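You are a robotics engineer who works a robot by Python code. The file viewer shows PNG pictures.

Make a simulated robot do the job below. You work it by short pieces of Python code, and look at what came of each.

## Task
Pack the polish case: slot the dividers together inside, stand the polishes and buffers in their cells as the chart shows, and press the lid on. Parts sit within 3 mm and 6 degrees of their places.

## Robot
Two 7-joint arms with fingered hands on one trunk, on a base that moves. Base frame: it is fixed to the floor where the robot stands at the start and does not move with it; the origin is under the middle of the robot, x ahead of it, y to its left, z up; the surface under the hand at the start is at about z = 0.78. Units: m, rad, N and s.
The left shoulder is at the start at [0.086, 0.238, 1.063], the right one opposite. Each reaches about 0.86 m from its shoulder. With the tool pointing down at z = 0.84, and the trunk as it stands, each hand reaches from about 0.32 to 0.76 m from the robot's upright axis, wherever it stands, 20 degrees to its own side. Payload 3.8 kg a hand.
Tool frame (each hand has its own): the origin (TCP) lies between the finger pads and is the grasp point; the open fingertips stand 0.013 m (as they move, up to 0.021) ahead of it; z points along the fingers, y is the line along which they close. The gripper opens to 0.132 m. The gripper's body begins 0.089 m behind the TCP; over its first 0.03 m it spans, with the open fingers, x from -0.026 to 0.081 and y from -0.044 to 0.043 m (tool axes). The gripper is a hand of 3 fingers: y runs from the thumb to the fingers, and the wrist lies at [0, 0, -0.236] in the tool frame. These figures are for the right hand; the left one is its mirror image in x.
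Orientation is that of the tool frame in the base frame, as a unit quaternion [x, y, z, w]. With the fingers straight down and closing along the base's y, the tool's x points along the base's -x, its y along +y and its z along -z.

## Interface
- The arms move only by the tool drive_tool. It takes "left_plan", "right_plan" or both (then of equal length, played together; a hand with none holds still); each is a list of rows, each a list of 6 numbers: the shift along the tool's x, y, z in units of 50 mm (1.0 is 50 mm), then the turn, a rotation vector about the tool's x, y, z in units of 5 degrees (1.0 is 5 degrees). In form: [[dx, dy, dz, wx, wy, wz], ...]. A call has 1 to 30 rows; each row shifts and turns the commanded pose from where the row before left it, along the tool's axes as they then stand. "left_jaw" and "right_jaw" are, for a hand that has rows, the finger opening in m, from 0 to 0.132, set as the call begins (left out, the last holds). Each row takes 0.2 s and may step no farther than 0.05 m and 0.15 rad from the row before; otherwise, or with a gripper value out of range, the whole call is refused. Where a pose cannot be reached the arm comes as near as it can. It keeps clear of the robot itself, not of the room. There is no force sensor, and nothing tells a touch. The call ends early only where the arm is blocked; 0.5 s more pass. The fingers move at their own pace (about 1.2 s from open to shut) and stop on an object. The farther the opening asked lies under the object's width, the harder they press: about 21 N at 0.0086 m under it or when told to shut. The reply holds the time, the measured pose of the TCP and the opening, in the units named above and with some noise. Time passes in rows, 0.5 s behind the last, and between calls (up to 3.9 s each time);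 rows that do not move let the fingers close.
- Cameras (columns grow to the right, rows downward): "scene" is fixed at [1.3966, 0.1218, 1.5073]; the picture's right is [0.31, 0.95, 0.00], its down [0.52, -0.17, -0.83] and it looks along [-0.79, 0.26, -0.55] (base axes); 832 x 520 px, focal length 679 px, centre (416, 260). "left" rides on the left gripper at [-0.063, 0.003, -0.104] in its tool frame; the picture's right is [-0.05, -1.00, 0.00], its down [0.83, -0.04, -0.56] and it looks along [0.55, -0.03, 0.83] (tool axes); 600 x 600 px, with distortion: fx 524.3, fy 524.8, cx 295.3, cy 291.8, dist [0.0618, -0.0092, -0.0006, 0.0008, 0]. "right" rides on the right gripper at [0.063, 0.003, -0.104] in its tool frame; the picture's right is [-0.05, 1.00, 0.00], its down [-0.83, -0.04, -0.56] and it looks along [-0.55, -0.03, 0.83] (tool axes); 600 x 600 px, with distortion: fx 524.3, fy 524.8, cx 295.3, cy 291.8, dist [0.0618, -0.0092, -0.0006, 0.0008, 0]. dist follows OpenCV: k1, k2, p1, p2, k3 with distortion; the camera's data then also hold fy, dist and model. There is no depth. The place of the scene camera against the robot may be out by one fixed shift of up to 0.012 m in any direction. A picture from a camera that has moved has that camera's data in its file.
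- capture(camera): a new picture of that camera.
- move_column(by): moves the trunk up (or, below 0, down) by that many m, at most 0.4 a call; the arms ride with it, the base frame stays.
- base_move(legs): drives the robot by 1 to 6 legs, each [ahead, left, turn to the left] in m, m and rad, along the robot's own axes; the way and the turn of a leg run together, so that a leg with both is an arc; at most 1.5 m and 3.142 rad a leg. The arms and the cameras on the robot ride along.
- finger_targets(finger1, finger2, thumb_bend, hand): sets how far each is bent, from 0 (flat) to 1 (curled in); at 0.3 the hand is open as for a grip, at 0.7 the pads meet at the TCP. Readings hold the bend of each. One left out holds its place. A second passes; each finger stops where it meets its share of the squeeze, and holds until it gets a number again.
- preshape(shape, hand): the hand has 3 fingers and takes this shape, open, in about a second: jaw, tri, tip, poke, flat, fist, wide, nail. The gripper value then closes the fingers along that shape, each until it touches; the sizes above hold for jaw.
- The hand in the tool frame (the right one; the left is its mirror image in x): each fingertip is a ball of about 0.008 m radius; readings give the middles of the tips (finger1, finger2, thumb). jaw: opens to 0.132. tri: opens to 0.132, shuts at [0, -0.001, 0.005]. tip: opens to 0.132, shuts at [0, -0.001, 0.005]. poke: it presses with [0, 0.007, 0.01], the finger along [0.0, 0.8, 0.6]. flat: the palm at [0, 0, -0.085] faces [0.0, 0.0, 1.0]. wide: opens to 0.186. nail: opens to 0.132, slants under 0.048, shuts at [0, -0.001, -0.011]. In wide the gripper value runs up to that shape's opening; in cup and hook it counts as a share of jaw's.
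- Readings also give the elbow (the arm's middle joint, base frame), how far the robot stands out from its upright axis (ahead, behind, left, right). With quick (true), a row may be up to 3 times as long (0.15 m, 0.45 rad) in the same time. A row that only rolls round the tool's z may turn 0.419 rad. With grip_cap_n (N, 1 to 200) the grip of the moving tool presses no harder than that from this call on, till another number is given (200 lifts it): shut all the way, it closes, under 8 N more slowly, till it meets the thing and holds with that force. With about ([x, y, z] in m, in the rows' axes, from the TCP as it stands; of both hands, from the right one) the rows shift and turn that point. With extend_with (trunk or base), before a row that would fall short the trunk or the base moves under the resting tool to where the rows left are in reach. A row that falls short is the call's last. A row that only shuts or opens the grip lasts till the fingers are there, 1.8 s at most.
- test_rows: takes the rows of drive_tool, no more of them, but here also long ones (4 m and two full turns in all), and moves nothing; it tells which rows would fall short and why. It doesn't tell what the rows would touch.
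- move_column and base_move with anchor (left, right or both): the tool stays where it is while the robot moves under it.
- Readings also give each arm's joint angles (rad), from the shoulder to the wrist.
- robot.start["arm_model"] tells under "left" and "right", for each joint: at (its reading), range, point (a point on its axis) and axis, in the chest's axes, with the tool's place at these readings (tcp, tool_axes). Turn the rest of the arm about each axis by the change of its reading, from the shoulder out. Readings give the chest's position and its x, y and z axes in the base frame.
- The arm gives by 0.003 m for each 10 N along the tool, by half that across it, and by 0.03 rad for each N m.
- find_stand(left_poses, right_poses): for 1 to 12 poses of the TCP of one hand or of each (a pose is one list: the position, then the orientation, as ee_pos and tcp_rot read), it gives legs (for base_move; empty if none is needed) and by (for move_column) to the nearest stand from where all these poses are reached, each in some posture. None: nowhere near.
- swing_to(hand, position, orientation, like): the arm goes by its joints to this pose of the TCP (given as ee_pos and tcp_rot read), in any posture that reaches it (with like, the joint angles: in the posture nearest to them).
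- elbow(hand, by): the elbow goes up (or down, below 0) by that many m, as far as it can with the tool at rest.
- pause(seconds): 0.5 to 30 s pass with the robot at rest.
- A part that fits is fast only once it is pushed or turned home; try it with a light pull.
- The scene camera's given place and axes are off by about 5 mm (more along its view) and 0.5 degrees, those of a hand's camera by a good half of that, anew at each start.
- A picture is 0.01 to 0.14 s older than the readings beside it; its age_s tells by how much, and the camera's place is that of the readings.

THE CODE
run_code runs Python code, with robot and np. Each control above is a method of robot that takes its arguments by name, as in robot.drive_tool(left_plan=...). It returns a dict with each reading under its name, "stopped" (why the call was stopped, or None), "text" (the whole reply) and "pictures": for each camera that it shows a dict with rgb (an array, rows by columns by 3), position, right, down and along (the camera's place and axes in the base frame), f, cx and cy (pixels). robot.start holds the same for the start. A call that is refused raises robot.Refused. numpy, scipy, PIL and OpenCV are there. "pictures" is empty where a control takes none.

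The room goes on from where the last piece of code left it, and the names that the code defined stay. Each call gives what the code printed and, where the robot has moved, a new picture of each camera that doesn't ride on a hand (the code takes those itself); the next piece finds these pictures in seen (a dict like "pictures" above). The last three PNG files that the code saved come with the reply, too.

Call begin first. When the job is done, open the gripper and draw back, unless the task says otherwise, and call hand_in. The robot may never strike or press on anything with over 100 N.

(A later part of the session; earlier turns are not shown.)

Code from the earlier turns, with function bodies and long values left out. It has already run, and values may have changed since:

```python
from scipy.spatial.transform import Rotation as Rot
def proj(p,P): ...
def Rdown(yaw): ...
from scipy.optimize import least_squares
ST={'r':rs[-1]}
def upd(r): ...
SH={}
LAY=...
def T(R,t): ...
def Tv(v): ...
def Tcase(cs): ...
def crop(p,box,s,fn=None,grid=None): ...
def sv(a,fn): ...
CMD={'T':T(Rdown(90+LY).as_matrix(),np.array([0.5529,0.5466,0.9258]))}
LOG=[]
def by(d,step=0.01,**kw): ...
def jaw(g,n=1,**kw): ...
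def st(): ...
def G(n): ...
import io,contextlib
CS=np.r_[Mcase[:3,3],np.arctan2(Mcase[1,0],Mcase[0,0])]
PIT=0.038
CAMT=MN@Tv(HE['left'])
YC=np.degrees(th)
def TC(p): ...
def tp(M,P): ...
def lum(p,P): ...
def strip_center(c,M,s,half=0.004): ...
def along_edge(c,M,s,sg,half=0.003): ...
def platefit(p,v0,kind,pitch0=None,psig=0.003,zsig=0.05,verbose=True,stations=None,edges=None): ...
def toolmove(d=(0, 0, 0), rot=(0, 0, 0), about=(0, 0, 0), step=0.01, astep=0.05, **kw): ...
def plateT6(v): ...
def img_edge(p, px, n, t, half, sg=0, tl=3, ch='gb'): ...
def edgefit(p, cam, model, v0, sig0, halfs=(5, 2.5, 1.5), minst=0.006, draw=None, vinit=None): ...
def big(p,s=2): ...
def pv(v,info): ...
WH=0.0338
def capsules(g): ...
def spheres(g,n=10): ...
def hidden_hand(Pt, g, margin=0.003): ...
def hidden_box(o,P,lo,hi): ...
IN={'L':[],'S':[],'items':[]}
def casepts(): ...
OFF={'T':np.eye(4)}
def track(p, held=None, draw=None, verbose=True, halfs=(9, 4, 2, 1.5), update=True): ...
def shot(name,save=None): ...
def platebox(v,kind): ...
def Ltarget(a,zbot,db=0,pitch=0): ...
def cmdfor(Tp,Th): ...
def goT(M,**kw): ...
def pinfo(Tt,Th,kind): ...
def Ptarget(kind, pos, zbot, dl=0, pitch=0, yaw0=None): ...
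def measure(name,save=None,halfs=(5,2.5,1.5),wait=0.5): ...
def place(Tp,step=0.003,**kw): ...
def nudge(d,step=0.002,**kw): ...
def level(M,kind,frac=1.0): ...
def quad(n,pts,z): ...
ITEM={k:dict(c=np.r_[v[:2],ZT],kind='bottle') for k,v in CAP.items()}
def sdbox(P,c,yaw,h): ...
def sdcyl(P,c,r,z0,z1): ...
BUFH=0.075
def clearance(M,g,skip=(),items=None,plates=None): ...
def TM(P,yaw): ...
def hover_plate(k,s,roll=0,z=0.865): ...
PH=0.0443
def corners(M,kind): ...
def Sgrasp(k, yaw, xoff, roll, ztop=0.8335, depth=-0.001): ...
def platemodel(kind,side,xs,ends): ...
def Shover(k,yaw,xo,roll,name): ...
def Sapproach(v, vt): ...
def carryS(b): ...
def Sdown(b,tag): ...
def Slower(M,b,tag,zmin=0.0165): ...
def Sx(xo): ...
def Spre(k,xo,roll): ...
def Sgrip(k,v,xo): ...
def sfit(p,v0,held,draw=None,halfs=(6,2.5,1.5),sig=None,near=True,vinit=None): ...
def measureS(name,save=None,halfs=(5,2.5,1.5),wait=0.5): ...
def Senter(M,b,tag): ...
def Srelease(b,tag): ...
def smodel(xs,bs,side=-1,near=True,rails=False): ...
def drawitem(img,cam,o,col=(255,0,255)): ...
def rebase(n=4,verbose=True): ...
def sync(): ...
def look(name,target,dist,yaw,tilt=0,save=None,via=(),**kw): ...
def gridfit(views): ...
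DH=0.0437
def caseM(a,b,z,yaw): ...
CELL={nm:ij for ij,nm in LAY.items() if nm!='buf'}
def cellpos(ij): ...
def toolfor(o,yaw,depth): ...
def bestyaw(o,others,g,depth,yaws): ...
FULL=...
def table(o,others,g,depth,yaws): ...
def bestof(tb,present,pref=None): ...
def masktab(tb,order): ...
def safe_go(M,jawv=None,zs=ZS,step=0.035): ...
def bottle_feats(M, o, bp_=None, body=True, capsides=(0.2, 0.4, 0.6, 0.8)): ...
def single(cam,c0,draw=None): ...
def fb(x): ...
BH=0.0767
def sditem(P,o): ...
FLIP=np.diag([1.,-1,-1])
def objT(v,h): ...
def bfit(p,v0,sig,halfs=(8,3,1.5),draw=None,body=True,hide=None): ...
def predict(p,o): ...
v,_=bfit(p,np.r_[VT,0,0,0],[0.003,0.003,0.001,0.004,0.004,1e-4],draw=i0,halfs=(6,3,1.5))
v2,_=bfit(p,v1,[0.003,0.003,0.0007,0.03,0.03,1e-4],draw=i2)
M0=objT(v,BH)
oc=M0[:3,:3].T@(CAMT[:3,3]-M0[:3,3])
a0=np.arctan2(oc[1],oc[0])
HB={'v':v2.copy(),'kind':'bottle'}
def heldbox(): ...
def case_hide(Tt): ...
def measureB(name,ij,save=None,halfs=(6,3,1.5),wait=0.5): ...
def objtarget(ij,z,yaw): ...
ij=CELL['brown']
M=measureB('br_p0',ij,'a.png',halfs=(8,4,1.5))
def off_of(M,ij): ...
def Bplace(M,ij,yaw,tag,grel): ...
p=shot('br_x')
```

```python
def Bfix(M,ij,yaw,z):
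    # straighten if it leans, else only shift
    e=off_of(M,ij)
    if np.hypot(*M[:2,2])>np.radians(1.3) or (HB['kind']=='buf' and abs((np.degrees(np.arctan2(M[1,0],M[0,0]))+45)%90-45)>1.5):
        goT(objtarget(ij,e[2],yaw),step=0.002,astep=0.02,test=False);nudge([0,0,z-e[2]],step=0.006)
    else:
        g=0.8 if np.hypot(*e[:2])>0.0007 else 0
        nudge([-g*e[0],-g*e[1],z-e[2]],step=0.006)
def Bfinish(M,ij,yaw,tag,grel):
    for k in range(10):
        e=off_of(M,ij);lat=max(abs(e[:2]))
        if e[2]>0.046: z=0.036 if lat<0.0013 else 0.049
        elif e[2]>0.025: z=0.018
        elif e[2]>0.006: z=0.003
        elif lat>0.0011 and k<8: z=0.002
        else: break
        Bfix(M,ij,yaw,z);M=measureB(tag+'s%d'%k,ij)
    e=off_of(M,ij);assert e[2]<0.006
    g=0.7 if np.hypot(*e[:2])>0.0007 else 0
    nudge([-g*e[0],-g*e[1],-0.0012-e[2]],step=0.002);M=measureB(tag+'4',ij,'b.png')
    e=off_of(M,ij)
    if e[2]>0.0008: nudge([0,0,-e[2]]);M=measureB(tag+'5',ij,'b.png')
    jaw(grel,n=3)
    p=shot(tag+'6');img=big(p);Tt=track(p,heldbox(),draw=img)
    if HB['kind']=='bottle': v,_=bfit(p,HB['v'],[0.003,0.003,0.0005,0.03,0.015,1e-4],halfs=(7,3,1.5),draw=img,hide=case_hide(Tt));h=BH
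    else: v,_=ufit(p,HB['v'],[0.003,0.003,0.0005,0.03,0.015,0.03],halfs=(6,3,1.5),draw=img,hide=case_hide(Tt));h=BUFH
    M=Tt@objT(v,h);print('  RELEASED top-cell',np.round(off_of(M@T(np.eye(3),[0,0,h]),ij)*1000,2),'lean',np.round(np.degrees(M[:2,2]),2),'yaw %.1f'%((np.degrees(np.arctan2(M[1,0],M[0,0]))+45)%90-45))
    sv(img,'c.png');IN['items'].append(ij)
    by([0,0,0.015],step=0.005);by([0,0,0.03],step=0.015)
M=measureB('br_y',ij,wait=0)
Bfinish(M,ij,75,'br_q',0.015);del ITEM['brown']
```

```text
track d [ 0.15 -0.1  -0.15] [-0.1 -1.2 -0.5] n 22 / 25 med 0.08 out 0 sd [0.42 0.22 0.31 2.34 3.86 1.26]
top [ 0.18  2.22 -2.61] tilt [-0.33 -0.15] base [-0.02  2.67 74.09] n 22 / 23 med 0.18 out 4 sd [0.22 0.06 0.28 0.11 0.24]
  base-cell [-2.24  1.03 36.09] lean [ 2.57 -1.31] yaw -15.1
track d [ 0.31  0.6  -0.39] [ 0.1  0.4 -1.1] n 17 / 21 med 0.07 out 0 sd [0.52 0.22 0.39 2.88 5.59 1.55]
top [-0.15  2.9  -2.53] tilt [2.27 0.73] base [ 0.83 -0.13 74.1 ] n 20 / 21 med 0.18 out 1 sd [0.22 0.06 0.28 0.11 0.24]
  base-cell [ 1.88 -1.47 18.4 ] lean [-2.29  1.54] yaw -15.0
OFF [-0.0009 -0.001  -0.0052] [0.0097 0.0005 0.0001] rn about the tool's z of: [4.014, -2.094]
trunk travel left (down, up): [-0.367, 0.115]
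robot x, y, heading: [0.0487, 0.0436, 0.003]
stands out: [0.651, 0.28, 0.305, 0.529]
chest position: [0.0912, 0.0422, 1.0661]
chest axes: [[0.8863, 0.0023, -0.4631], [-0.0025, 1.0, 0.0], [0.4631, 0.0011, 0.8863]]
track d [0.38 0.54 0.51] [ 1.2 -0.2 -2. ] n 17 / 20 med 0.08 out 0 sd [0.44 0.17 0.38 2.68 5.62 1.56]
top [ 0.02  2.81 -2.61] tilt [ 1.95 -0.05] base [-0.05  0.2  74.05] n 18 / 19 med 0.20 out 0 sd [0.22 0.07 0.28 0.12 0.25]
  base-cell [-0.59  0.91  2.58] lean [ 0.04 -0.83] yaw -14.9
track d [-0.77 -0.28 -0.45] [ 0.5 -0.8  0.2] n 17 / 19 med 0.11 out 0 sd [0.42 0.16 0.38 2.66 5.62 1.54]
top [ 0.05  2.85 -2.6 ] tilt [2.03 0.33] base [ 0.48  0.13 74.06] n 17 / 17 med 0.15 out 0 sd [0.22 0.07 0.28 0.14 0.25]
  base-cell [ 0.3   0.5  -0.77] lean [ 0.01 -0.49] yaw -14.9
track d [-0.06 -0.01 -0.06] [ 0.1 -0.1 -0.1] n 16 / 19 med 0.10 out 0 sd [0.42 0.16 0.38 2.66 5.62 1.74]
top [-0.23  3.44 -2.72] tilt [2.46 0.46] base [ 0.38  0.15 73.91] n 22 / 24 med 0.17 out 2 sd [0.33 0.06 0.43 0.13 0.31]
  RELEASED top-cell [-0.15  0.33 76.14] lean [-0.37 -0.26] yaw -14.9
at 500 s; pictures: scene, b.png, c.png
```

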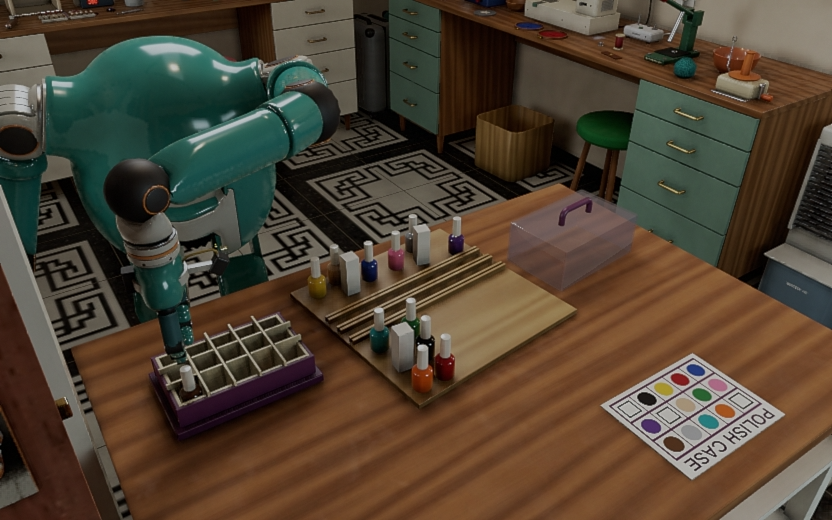

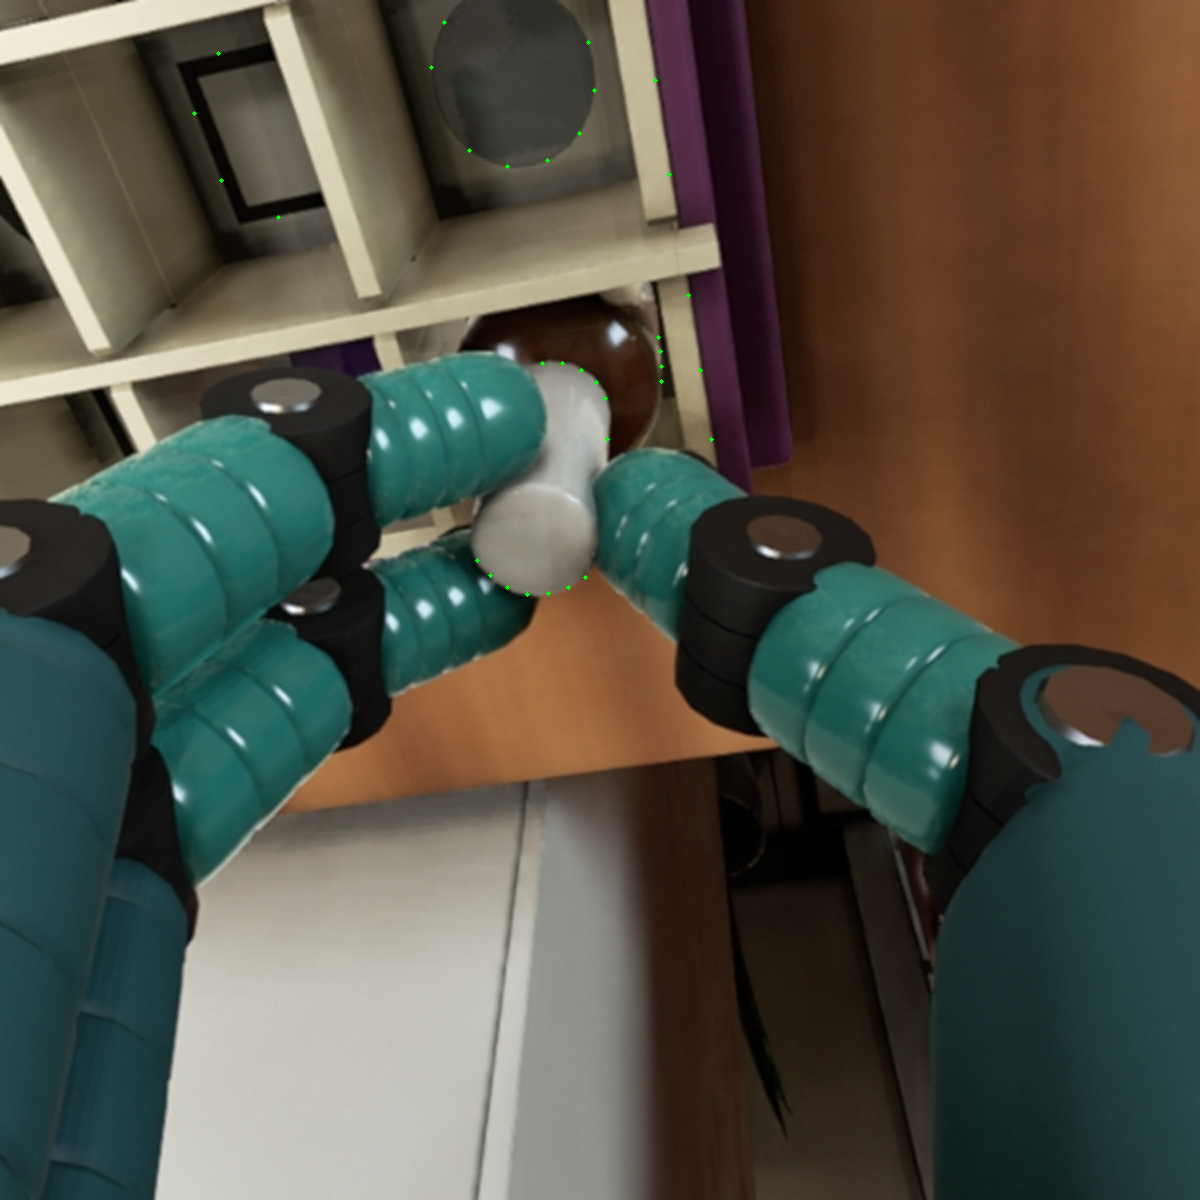

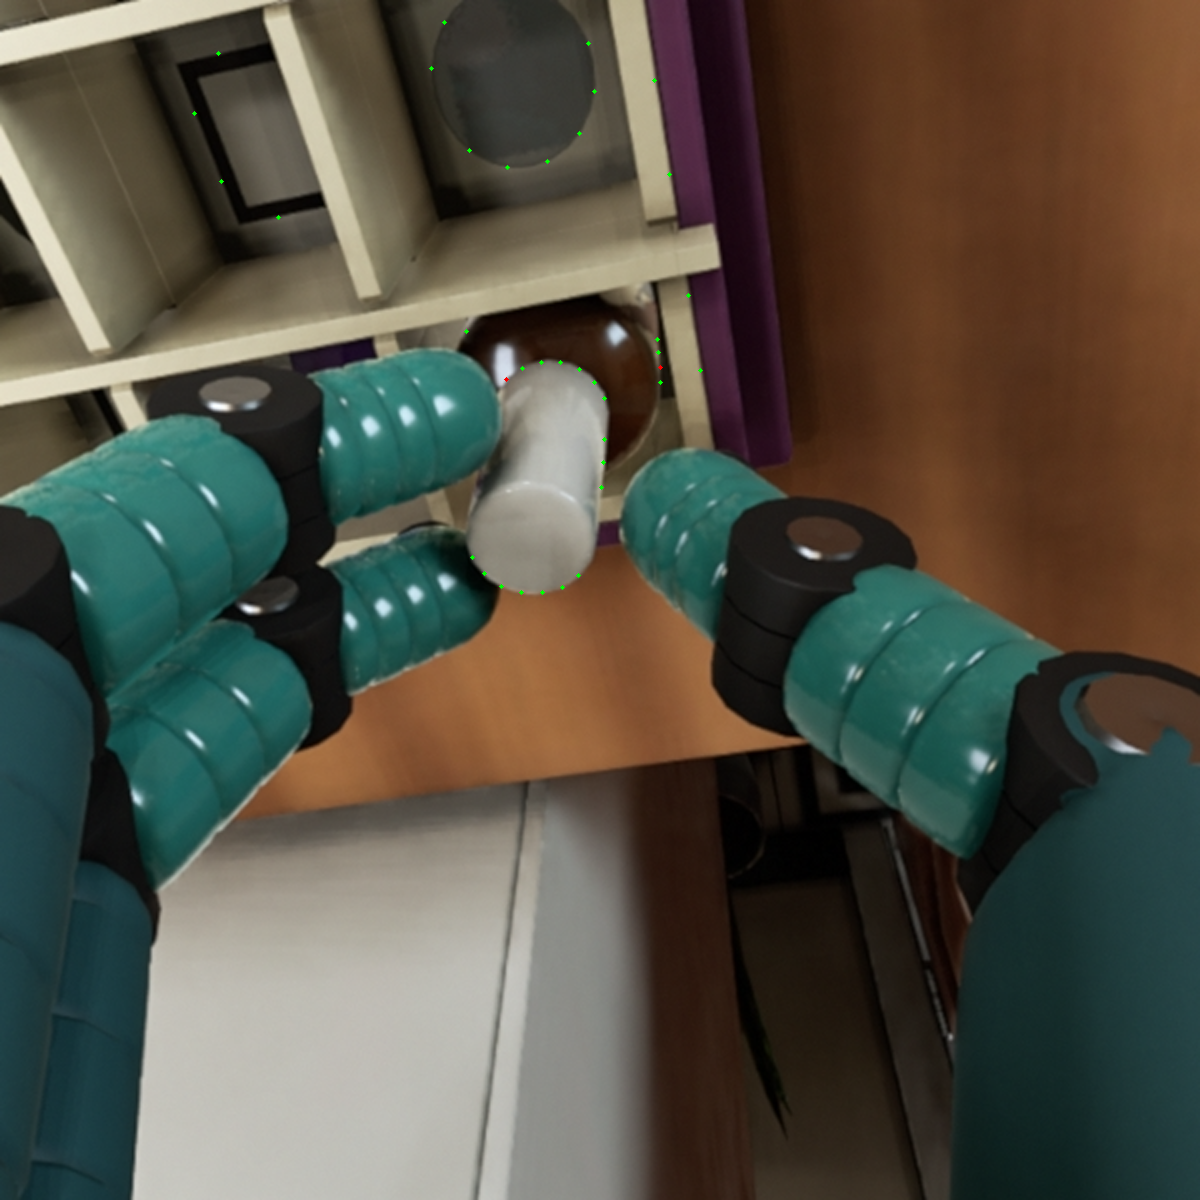

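```python
# keep only log entries made since the last re-base
LOG[:]=LOG[-22:]
def autobase(verbose=False):
    L_=LOG[-40:]
    if len(L_)<4: return
    Pc=np.array([e[0] for e in L_]);P=np.array([e[2] for e in L_]);dR=np.array([(e[3]*e[1].inv()).as_rotvec() for e in L_]);c=Pc[-1]
    # entries that crowd in one place share their error
    w=np.array([1/np.sqrt(np.sum(np.linalg.norm(Pc[:,:2]-q[:2],axis=1)<0.02)) for q in Pc])[:,None]
    def f(x):
        Rr=Rot.from_rotvec(x[3:]);return np.r_[((Rr.apply(Pc-c)+c+x[:3]-P)*w/0.0006).ravel(),((x[3:]-dR)*w/0.003).ravel()]
    x=least_squares(f,np.zeros(6),x_scale=0.001,loss='soft_l1').x;Rr=Rot.from_rotvec(x[3:])
    Dm=T(Rr.as_matrix(),c+x[:3]-Rr.apply(c));CMD['T']=Dm@CMD['T'];OFF['T']=np.eye(4)
    LOG[:]=[(tp(Dm,e[0]),Rr*e[1],e[2],e[3]) for e in L_]
    if verbose: print('autobase',np.round(x*1000,1))
autobase(True)
_casepts=casepts
def casepts():
    E=_casepts()
    if len(IN['S'])==4:
        for a,da in ((0.019,0.0002),(-0.019,0.0004)):
            for j in range(5):
                for s in (-0.008,0.008):
                    for sg in (1,-1): E.append((np.array([a+da+sg*0.0015,(j-2)*PIT+s,DH]),np.array([0,1.,0]),np.array([sg,0,0.]),-1,0.8,3))
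        for b,db in ((-0.057,-0.0003),(-0.019,-0.0001),(0.019,-0.0002),(0.057,0.0002)):
            for i in range(3):
                for s in (-0.008,0.008):
                    for sg in (1,-1): E.append((np.array([(i-1)*PIT+s,b+db+sg*0.0015,DH]),np.array([1.,0,0]),np.array([0,sg,0.]),-1,0.8,3))
    return E
def track(p,held=None,draw=None,verbose=True,halfs=(9,4,2,1.5),update=True):
    Tt0=np.linalg.inv(Tcase(CS))@OFF['T']@p['cmd'];M0=Tt0@CAMT
    E=casepts();P=np.array([e[0] for e in E]);Nn=np.array([e[2] for e in E]);o=M0[:3,3];m=0.0025
    hid=hidden_hand(tp(np.linalg.inv(Tt0),P),p.get('gap',ST['r']['left_finger_gap']))
    fl=P[:,2]<0.01;dv=P[:,2]>0.04
    hid|=dv&(((o-P)*Nn).sum(1)>0.002)     # of a divider's top only the edge that faces away
    for lo,hi in [([-.07,.0935-m,0],[.07,.103,WH]),([-.07,-.103,0],[.07,-.0935+m,WH]),([.0555-m,-.1,0],[.065,.1,WH]),([-.065,-.1,0],[-.0555+m,.1,WH])]:
        hid|=fl&hidden_box(o,P,lo,hi)
    for a in IN['L']: hid|=~dv&hidden_box(o,P,[a-.0015-m,-.104,0],[a+.0015+m,.104,PH+.001])
    for b in IN['S']: hid|=~dv&hidden_box(o,P,[-.066,b-.0015-m,0],[.066,b+.0015+m,PH+.001])
    for (i,j) in IN['items']:
        c=np.array([(i-1)*PIT,(2-j)*PIT,0])
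        hid|=hidden_box(o,P,c+[-.0155,-.0155,0],c+[.0155,.0155,.077 if LAY[(i,j)]=='buf' else .041])|hidden_box(o,P,c+[-.01,-.01,0],c+[.01,.01,.08])
    for Th,lo,hi in held or []:
        Mi=np.linalg.inv(Tt0@Th);hid|=hidden_box(tp(Mi,o),tp(Mi,P),lo,hi)
    Pc=tp(np.linalg.inv(M0),P);hid|=(Pc[:,2]<0.03)|(abs(Pc[:,0]/Pc[:,2])>0.56)|(abs(Pc[:,1]/Pc[:,2])>0.56)
    E=[e for e,h in zip(E,hid) if not h]
    P=np.array([e[0] for e in E]);Tn=np.array([e[1] for e in E]);Nn=np.array([e[2] for e in E])
    def model(v):
        Mi=np.linalg.inv(Tt0@Tv(v));Q=tp(Mi,P);A_=Tn@Mi[:3,:3].T;B2=Nn@Mi[:3,:3].T
        return [(Q[k],A_[k],B2[k])+E[k][3:] for k in range(len(E))]
    v,info=edgefit(p,TC(p),model,np.zeros(6),[0.0012,0.0012,0.001,0.004,0.004,0.008],halfs=halfs,draw=draw)
    Tt=Tt0@Tv(v)
    if verbose: print('track d',np.round(v[:3]*1000,1),np.round(v[3:]*1000),'n',info['n'],'/',info['N'],'med %.2f'%info['med'],'out',info['out'],'sd',np.round(info['sd'][:3]*1000,2))
    if update: OFF['T']=Tcase(CS)@Tt@np.linalg.inv(p['cmd'])
    return Tt
GF={'bottle':12,'buf':12}
def Bpick(k,yaw,depth=0.007):
    o=ITEM[k];autobase();VT=np.array([0,0.003,0.0045-depth])
    Mh=T(np.eye(3),[0,0,0.035])@toolfor(o,yaw,depth)
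    safe_go(Mh,0.05,zs=0.925);upd(robot.pause(seconds=0.5))
    p=shot(k+'_h');img=big(p);v0=predict(p,o)
    v,info=bfit(p,v0,[0.003,0.003,0.001,0.004,0.004,1e-4],draw=img,halfs=(12,5,2,1.5));sv(img,'a.png')
    assert info['n']>=22 and info['med']<0.4 and np.linalg.norm(v[:3]-v0[:3])<0.006,'bad fit'
    o['c'][:2]=tp(p['cmd'],v[:3])[:2]
    cl=clearance(toolfor(o,yaw,depth),0.018,[k],plates={});print('clear',cl[:2]);assert not cl or cl[0][0]>3
    toolmove(v[:3]-VT-[0,0,0.016],jaw=0.018);upd(robot.pause(seconds=0.7))
    p=shot(k+'_h2');v,info=bfit(p,np.r_[VT+[0,0,0.016],0,0,0],[0.003,0.003,0.001,0.004,0.004,1e-4])
    assert info['med']<0.45 and np.linalg.norm(v[:3]-VT-[0,0,0.016])<0.003 and ST['r']['left_finger_gap']<0.021,'bad fit 2'
    toolmove(v[:3]-VT,step=0.006);upd(robot.pause(seconds=0.5))
    p=shot(k+'_g0');v,_=bfit(p,np.r_[VT,0,0,0],[0.003,0.003,0.001,0.004,0.004,1e-4],halfs=(6,3,1.5))
    assert np.linalg.norm(v[:3]-VT)<0.0025
    jaw(0.0,n=2,grip_cap_n=GF['bottle']);g=ST['r']['left_finger_gap'];print('gap',g);assert 0.003<g<0.011
    by([0,0,0.02],step=0.007);upd(robot.pause(seconds=0.5))
    p=shot(k+'_g2');i2=big(p);v2,info=bfit(p,np.r_[0,0.003,v[2]-0.0002,0.03,0,0],[0.001,0.002,0.0005,0.03,0.03,1e-4],draw=i2);sv(i2[100:800,350:800],'a.png')
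    assert info['med']<0.5
    HB.update(v=v2,kind='bottle');del ITEM[k]
def Bput(ij,yaw,tag,grel=0.015):
    OFF['T']=np.eye(4)
    safe_go(objtarget(ij,0.058,yaw));sync()
    M=measureB(tag+'_p0',ij,halfs=(8,4,1.5))
    goT(objtarget(ij,0.049,yaw),step=0.005,astep=0.02,test=False);M=measureB(tag+'_p1',ij)
    Bfinish(M,ij,yaw,tag+'_q',grel)
Bpick('green',70)
Bput(CELL['green'],55,'green')
```

```text
autobase [-0.   0.3 -3.   5.9  1.   0.3]
top [ 1.31  2.73 31.88] tilt [ 0.2  -0.07] base [  1.21   2.46 108.58] n 31 / 32 med 0.21 out 1 sd [0.23 0.05 0.44 0.1  0.19]
clear [(np.float64(15.2), 'buf3'), (np.float64(15.8), 'black')]
top [-0.08  3.64 13.34] tilt [ 0.13 -0.05] base [-0.15  3.46 90.04] n 28 / 29 med 0.22 out 3 sd [0.25 0.05 0.41 0.09 0.2 ]
top [-0.16  3.76 -2.48] tilt [ 0.03 -0.18] base [-0.4   3.71 74.21] n 25 / 26 med 0.24 out 2 sd [0.25 0.05 0.35 0.09 0.2 ]
gap 0.0062
top [ 0.25  4.78 -2.41] tilt [3.13 1.04] base [ 1.65  0.6  74.17] n 17 / 21 med 0.15 out 2 sd [0.34 0.08 0.45 0.14 0.33]
track d [-0.8  0.8  0.1] [2. 1. 3.] n 70 / 78 med 0.08 out 1 sd [0.12 0.15 0.09]
top [ 0.38  4.37 -2.35] tilt [2.16 0.98] base [ 1.7   1.48 74.28] n 19 / 20 med 0.20 out 3 sd [0.22 0.08 0.28 0.12 0.25]
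  base-cell [ 0.21  0.13 57.99] lean [ 0.77 -0.43] yaw -35.3
track d [-0.2  0.6 -0.3] [-6.  2. -4.] n 69 / 76 med 0.09 out 0 sd [0.11 0.14 0.08]
top [ 0.44  4.25 -2.37] tilt [2.03 0.94] base [ 1.7   1.53 74.28] n 19 / 20 med 0.13 out 2 sd [0.22 0.07 0.28 0.11 0.24]
  base-cell [-0.86  0.7  49.37] lean [ 0.41 -0.21] yaw -34.8
track d [-0.4 -0.5  0.2] [-1.  0.  0.] n 59 / 69 med 0.08 out 1 sd [0.09 0.13 0.08]
top [ 0.42  4.28 -2.38] tilt [2.22 1.04] base [ 1.8   1.31 74.25] n 19 / 20 med 0.19 out 2 sd [0.22 0.07 0.28 0.11 0.24]
  base-cell [ 0.4  -0.05 35.82] lean [ 0.34 -0.03] yaw -34.8
track d [-0.  -0.1 -0.1] [ 1. -1. -0.] n 58 / 69 med 0.08 out 5 sd [0.07 0.1  0.08]
top [ 0.34  3.64 -2.21] tilt [-0.11  1.62] base [ 2.52  3.79 74.46] n 18 / 19 med 0.34 out 4 sd [0.22 0.08 0.28 0.13 0.25]
  base-cell [-2.03  0.73 17.95] lean [ 2.54 -0.88] yaw -34.7
track d [ 0.   0.8 -0.2] [-2. -6.  3.] n 61 / 72 med 0.09 out 2 sd [0.05 0.08 0.07]
top [ 0.45  3.33 -2.19] tilt [-1.02  1.52] base [ 2.48  4.7  74.47] n 15 / 16 med 0.10 out 1 sd [0.22 0.07 0.28 0.19 0.25]
  base-cell [-1.33  1.4   3.21] lean [ 0.57 -0.97] yaw -35.2
track d [-0.3 -0.2  0.4] [ 0. -0. -0.] n 62 / 72 med 0.11 out 2 sd [0.05 0.07 0.07]
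top [ 0.44  3.62 -2.21] tilt [-0.65  1.12] base [ 1.94  4.48 74.47] n 13 / 13 med 0.09 out 0 sd [0.22 0.07 0.29 0.21 0.29]
  base-cell [0.61 0.69 1.62] lean [ 0.02 -1.08] yaw -35.2
track d [ 0.3 -0.2 -0.3] [ 0.  0. -0.] n 65 / 70 med 0.11 out 2 sd [0.05 0.07 0.06]
top [ 0.47  3.63 -2.2 ] tilt [-0.67  1.12] base [ 1.97  4.53 74.48] n 14 / 14 med 0.07 out 0 sd [0.22 0.07 0.28 0.2  0.25]
  base-cell [ 0.11 -0.21 -0.96] lean [ 0.04 -1.09] yaw -35.2
track d [-0.  0.  0.] [-0.  0. -0.] n 66 / 71 med 0.09 out 2 sd [0.05 0.07 0.06]
top [ 0.32  4.16 -2.36] tilt [-0.26  1.49] base [ 2.31  4.5  74.32] n 18 / 19 med 0.19 out 1 sd [0.31 0.06 0.41 0.17 0.3 ]
  RELEASED top-cell [-0.2  -1.24 75.85] lean [-0.08 -0.56] yaw -35.2
at 526 s; pictures: scene, a.png, b.png, c.png
```

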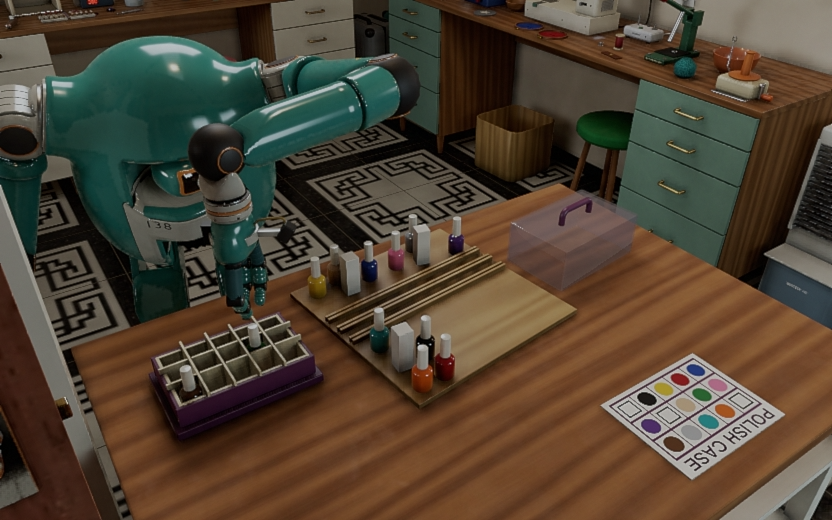

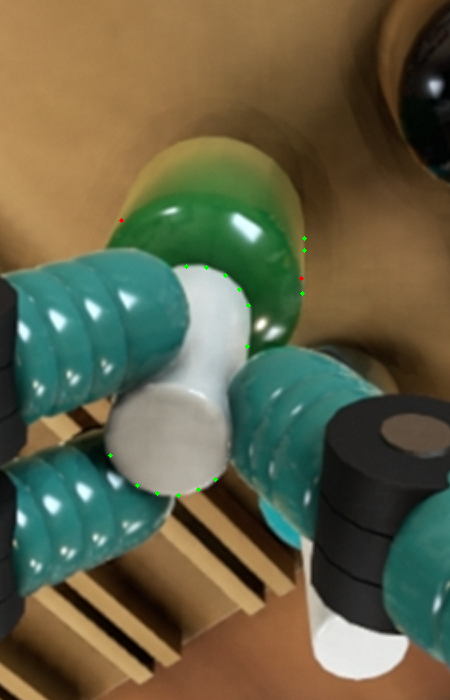

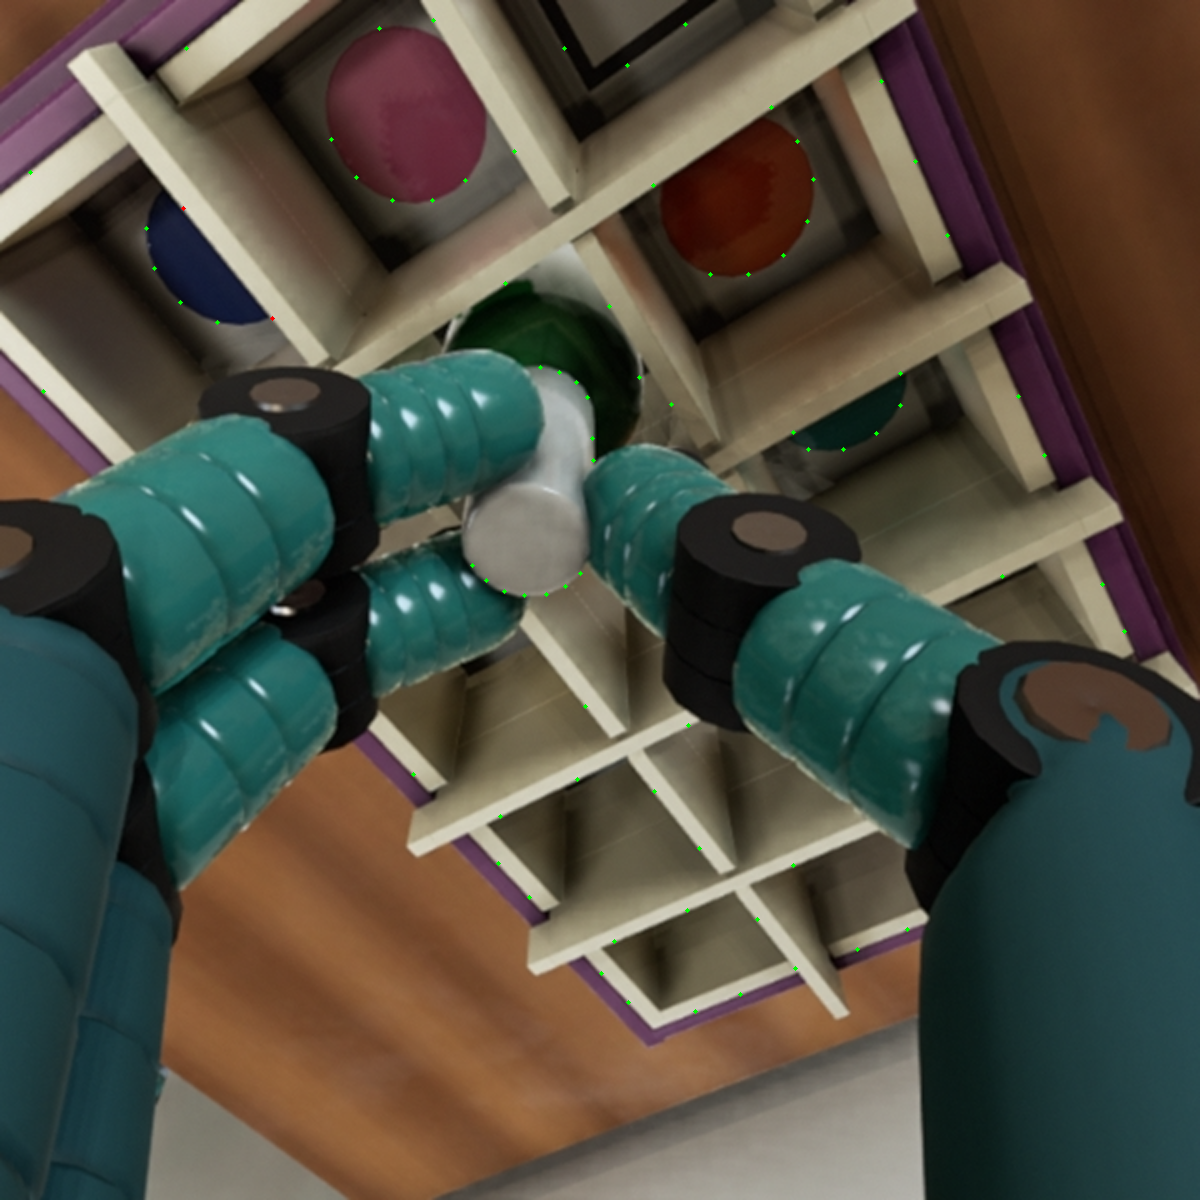

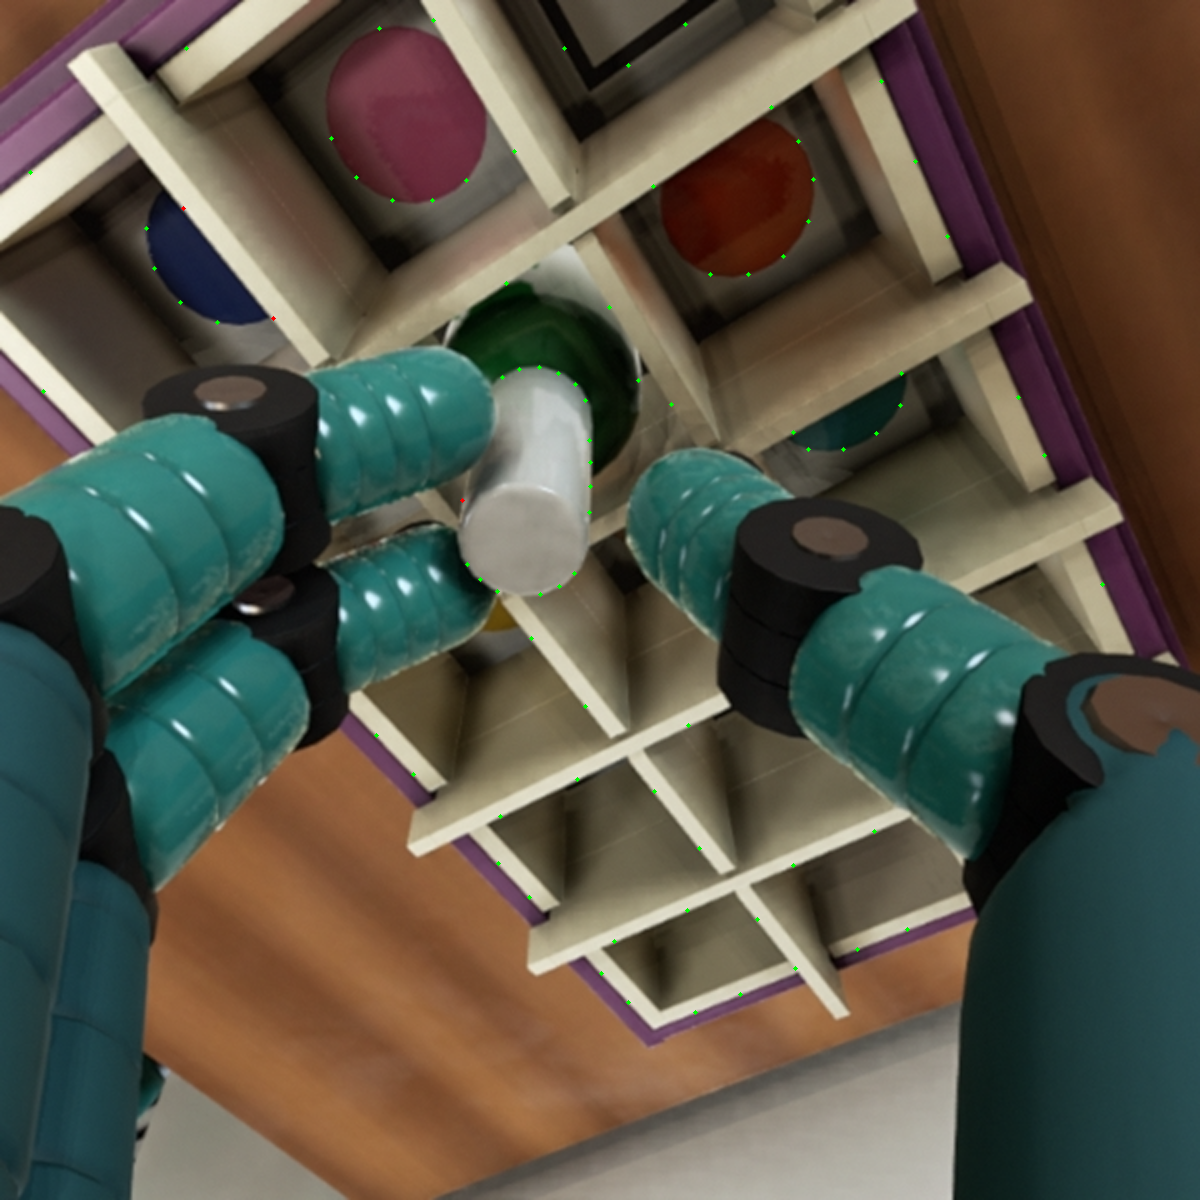

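```python
def placed(): return {k:o for k,o in FULL.items() if tuple(CELLOF[k]) in IN['items']}
CELLOF={('buf%d%d'%ij if nm=='buf' else nm):ij for ij,nm in LAY.items()}
def choose(o,others,g,depth,yaws,pref,capv=12):
    r_=bestyaw(o,others,g,depth,yaws);sc=[min(a,capv)-0.02*abs(y-pref) for a,y,_ in r_];return r_[int(np.argmax(sc))]
class Quiet:
    def __enter__(s): s.b=io.StringIO();s.c=contextlib.redirect_stdout(s.b);s.c.__enter__();return s
    def __exit__(s,t,*a):
        s.c.__exit__(t,*a);tx=s.b.getvalue()
        print(tx[-3000:] if t else '\n'.join(l for l in tx.splitlines() if any(w in l for w in ('RELEASED','base-cell','gap','clear','OFF','STOP'))))
def auto(k,depth=0.007,grel=0.015):
    c1=choose(ITEM[k],{a:b for a,b in ITEM.items() if a!=k},0.018,depth,np.arange(-50,181,5),95)
    c2=choose(FULL[k],placed(),grel,depth,YC+np.arange(-75,166,5),c1[1])
    print(k,'pick',c1,'place',c2)
    with Quiet():
        Bpick(k,c1[1],depth);Bput(CELL[k],c2[1]-YC,k,grel)
auto('red');sv(SH['red_q6']['rgb'],'a.png');auto('orange')
```

```text
red pick (11.2, 105.0, 'black') place (13.1, 55.771770906558686, 'green')
clear [(np.float64(9.7), 'black'), (np.float64(16.6), 'buf3')]
gap 0.0049
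  base-cell [-0.91  0.4  58.04] lean [ 1.08 -0.23] yaw 40.0
  base-cell [ 0.58 -1.37 48.99] lean [0.   0.44] yaw 40.0
  base-cell [ 0.38  0.02 48.74] lean [-0.03  0.47] yaw 40.0
  base-cell [ 0.26 -0.16 36.22] lean [0.02 0.38] yaw 40.0
  base-cell [ 0.32  0.24 18.15] lean [0.07 0.18] yaw 40.0
  base-cell [0.55 1.37 3.33] lean [-0.04 -0.07] yaw 40.0
  base-cell [0.04 0.49 2.2 ] lean [-0.03  0.01] yaw 40.0
  base-cell [ 0.18  0.05 -0.61] lean [-0.2   0.42] yaw 40.0
  RELEASED top-cell [-0.34 -0.11 74.79] lean [-0.6   0.09] yaw 40.0
orange pick (13.0, 40.0, 'buf3') place (13.2, 15.771770906558686, 'green')
clear [(np.float64(12.8), 'buf3'), (np.float64(21.3), 'black')]
gap 0.0042
  base-cell [-0.06 -0.44 59.18] lean [-0.11  0.18] yaw 0.1
  base-cell [ 0.74  0.38 49.2 ] lean [0.08 0.22] yaw 0.1
  base-cell [-0.02 -0.68 35.25] lean [0.08 0.41] yaw 0.1
  base-cell [ 0.25 -0.47 18.68] lean [0.11 0.54] yaw 0.1
  base-cell [ 0.58 -0.52  2.92] lean [0.   0.44] yaw 0.1
  base-cell [ 0.67 -0.43 -0.32] lean [-0.8   0.63] yaw 0.1
  RELEASED top-cell [ 0.12 -0.49 76.04] lean [-0.47 -0.09] yaw 0.1
at 573 s; pictures: scene, a.png, b.png, c.png
```

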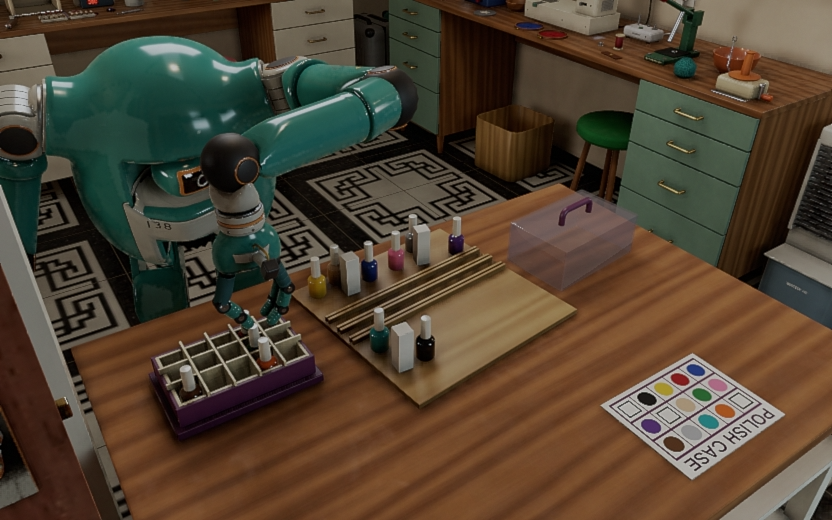

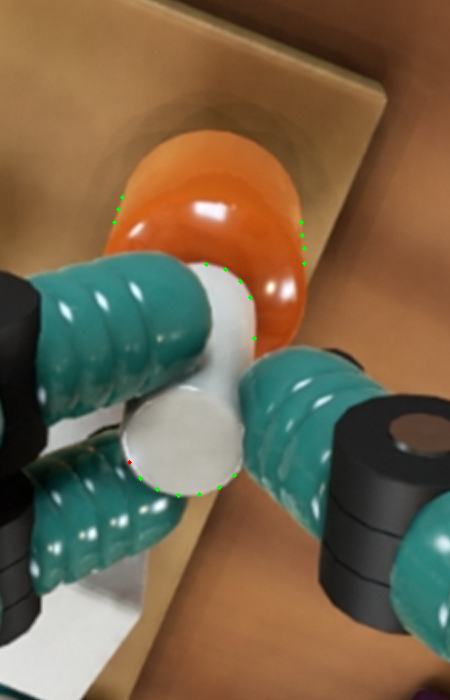

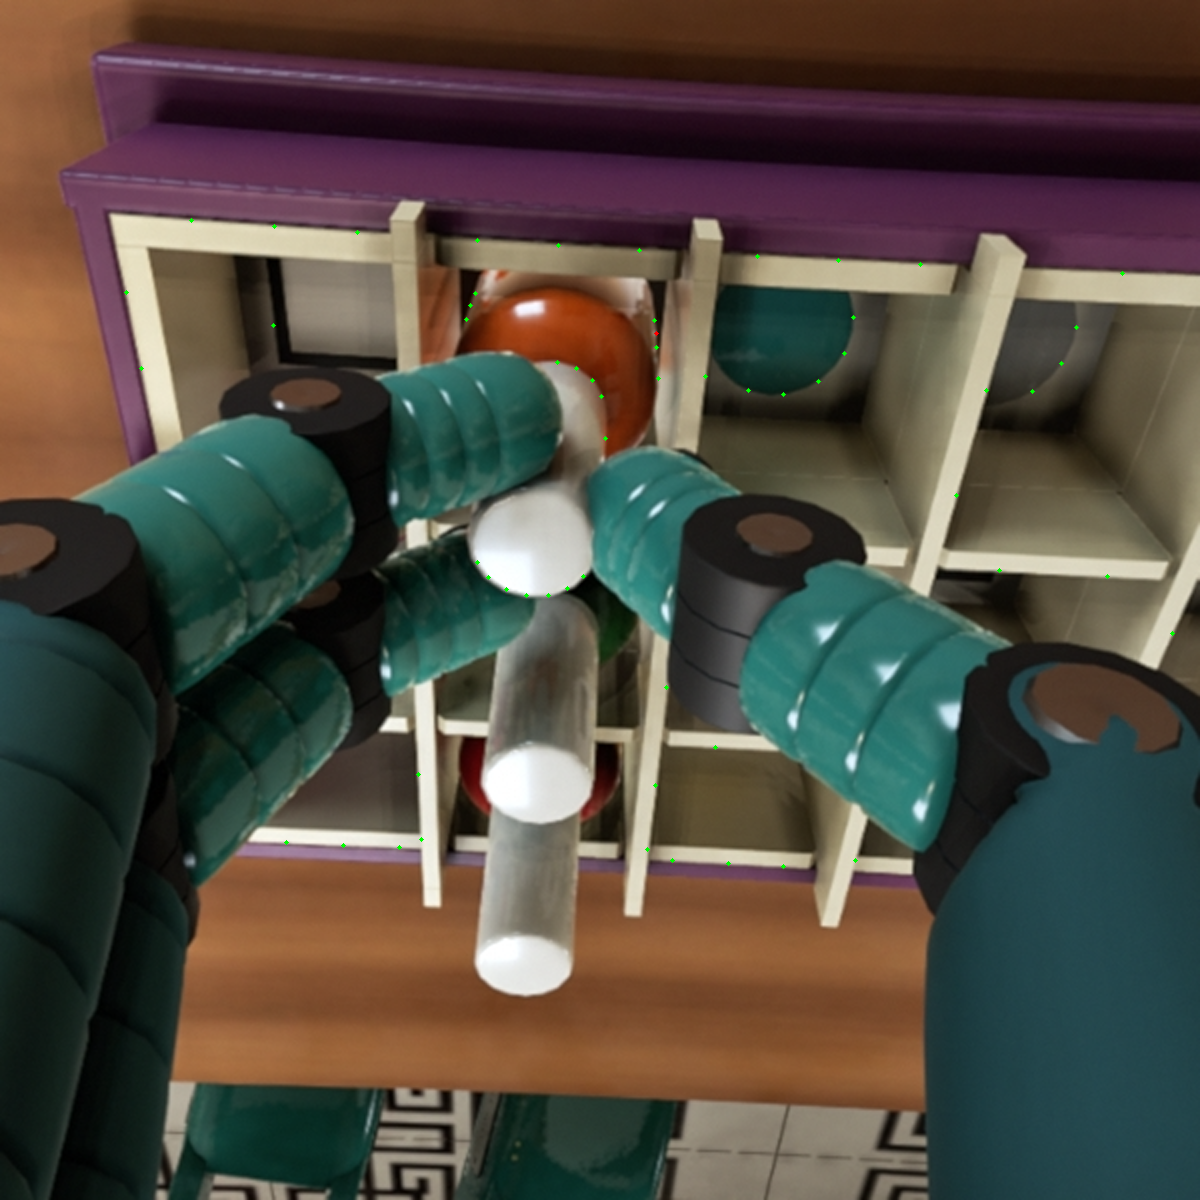

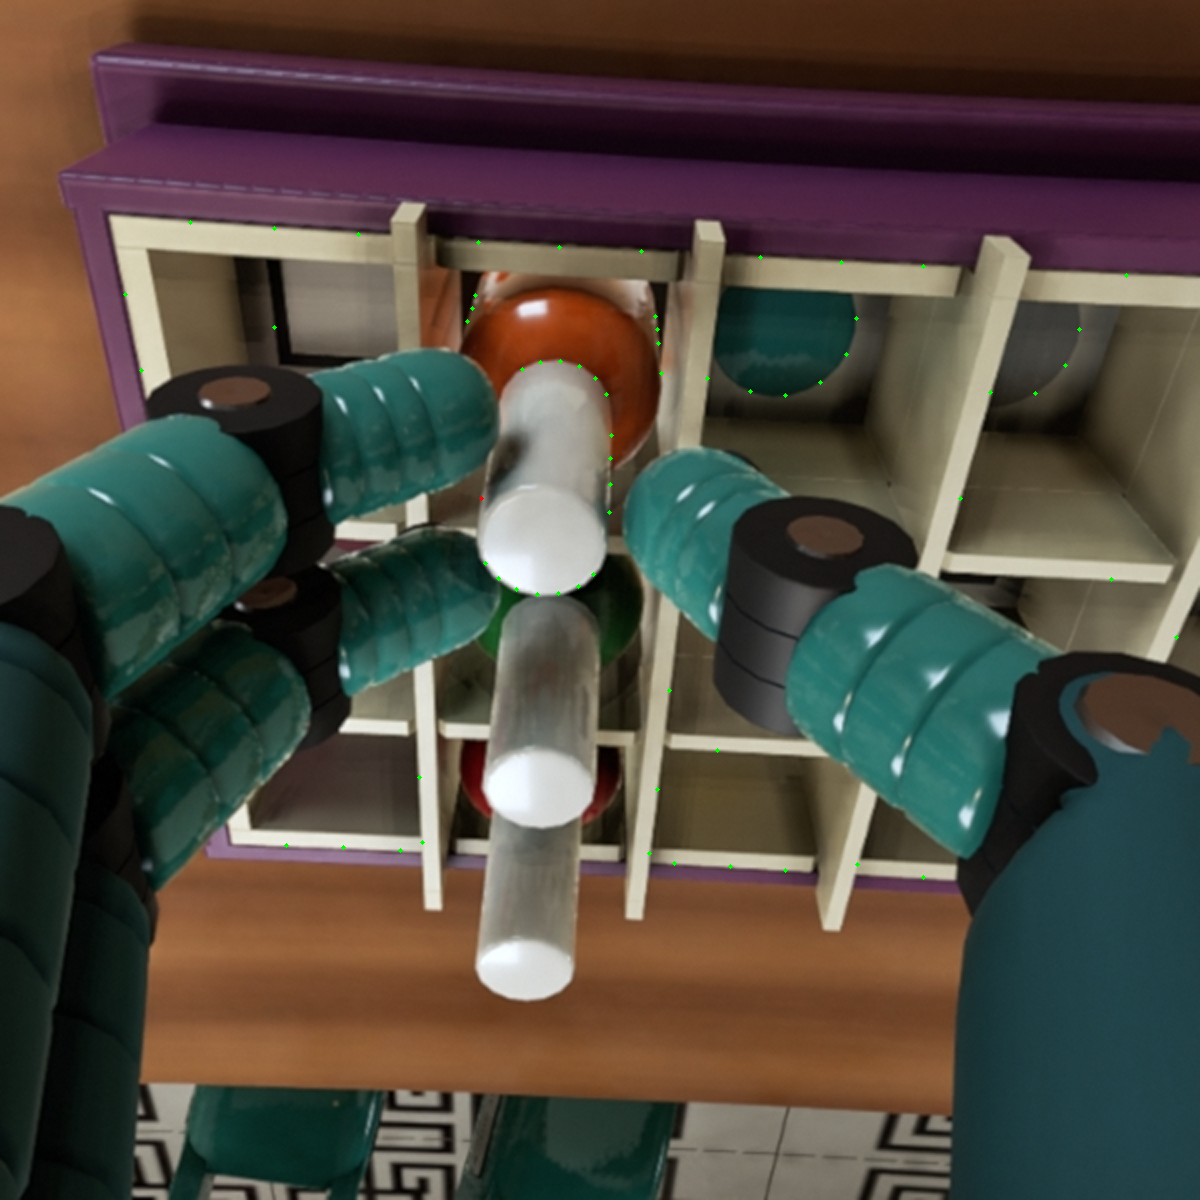

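```python
GF['bottle']=9
auto('blue')
o=ITEM['buf1'];print(bestyaw(o,{a:b for a,b in ITEM.items() if a!='buf1'},0.034,0.007,[14,104,-76]))
autobase()
safe_go(T(np.eye(3),[0,0,0.035])@toolfor(o,14,0.007),0.07,zs=0.925);upd(robot.pause(seconds=0.6))
p=shot('buf1_h');img=big(p);drawitem(img,G('buf1_h'),o);sv(img,'a.png')
```

```text
blue pick (22.8, 95.0, 'buf1') place (16.1, 95.77177090655869, 'red')
clear [(np.float64(22.6), 'buf1'), (np.float64(30.9), 'pink')]
gap 0.0039
  base-cell [ 0.3   1.57 58.19] lean [-0.68 -0.27] yaw -10.3
  base-cell [ 1.05  0.24 48.97] lean [-0.23 -0.09] yaw -9.7
  base-cell [ 0.49  0.1  36.23] lean [ 0.1  -1.08] yaw -9.7
  base-cell [ 1.07 -0.23 17.95] lean [ 0.01 -1.  ] yaw -9.8
  base-cell [-0.67 -0.25  2.04] lean [ 0.57 -1.19] yaw -9.7
  base-cell [ 0.08  0.58 -0.69] lean [ 0.52 -1.12] yaw -9.7
  RELEASED top-cell [-0.52 -0.17 75.71] lean [ 0.45 -0.79] yaw -9.7
[(15.3, 14.0, 'yellow'), (-7.5, 104.0, 'beige'), (-1.6, -76.0, 'beige')]
at 600 s; pictures: scene, b.png, c.png, a.png
```

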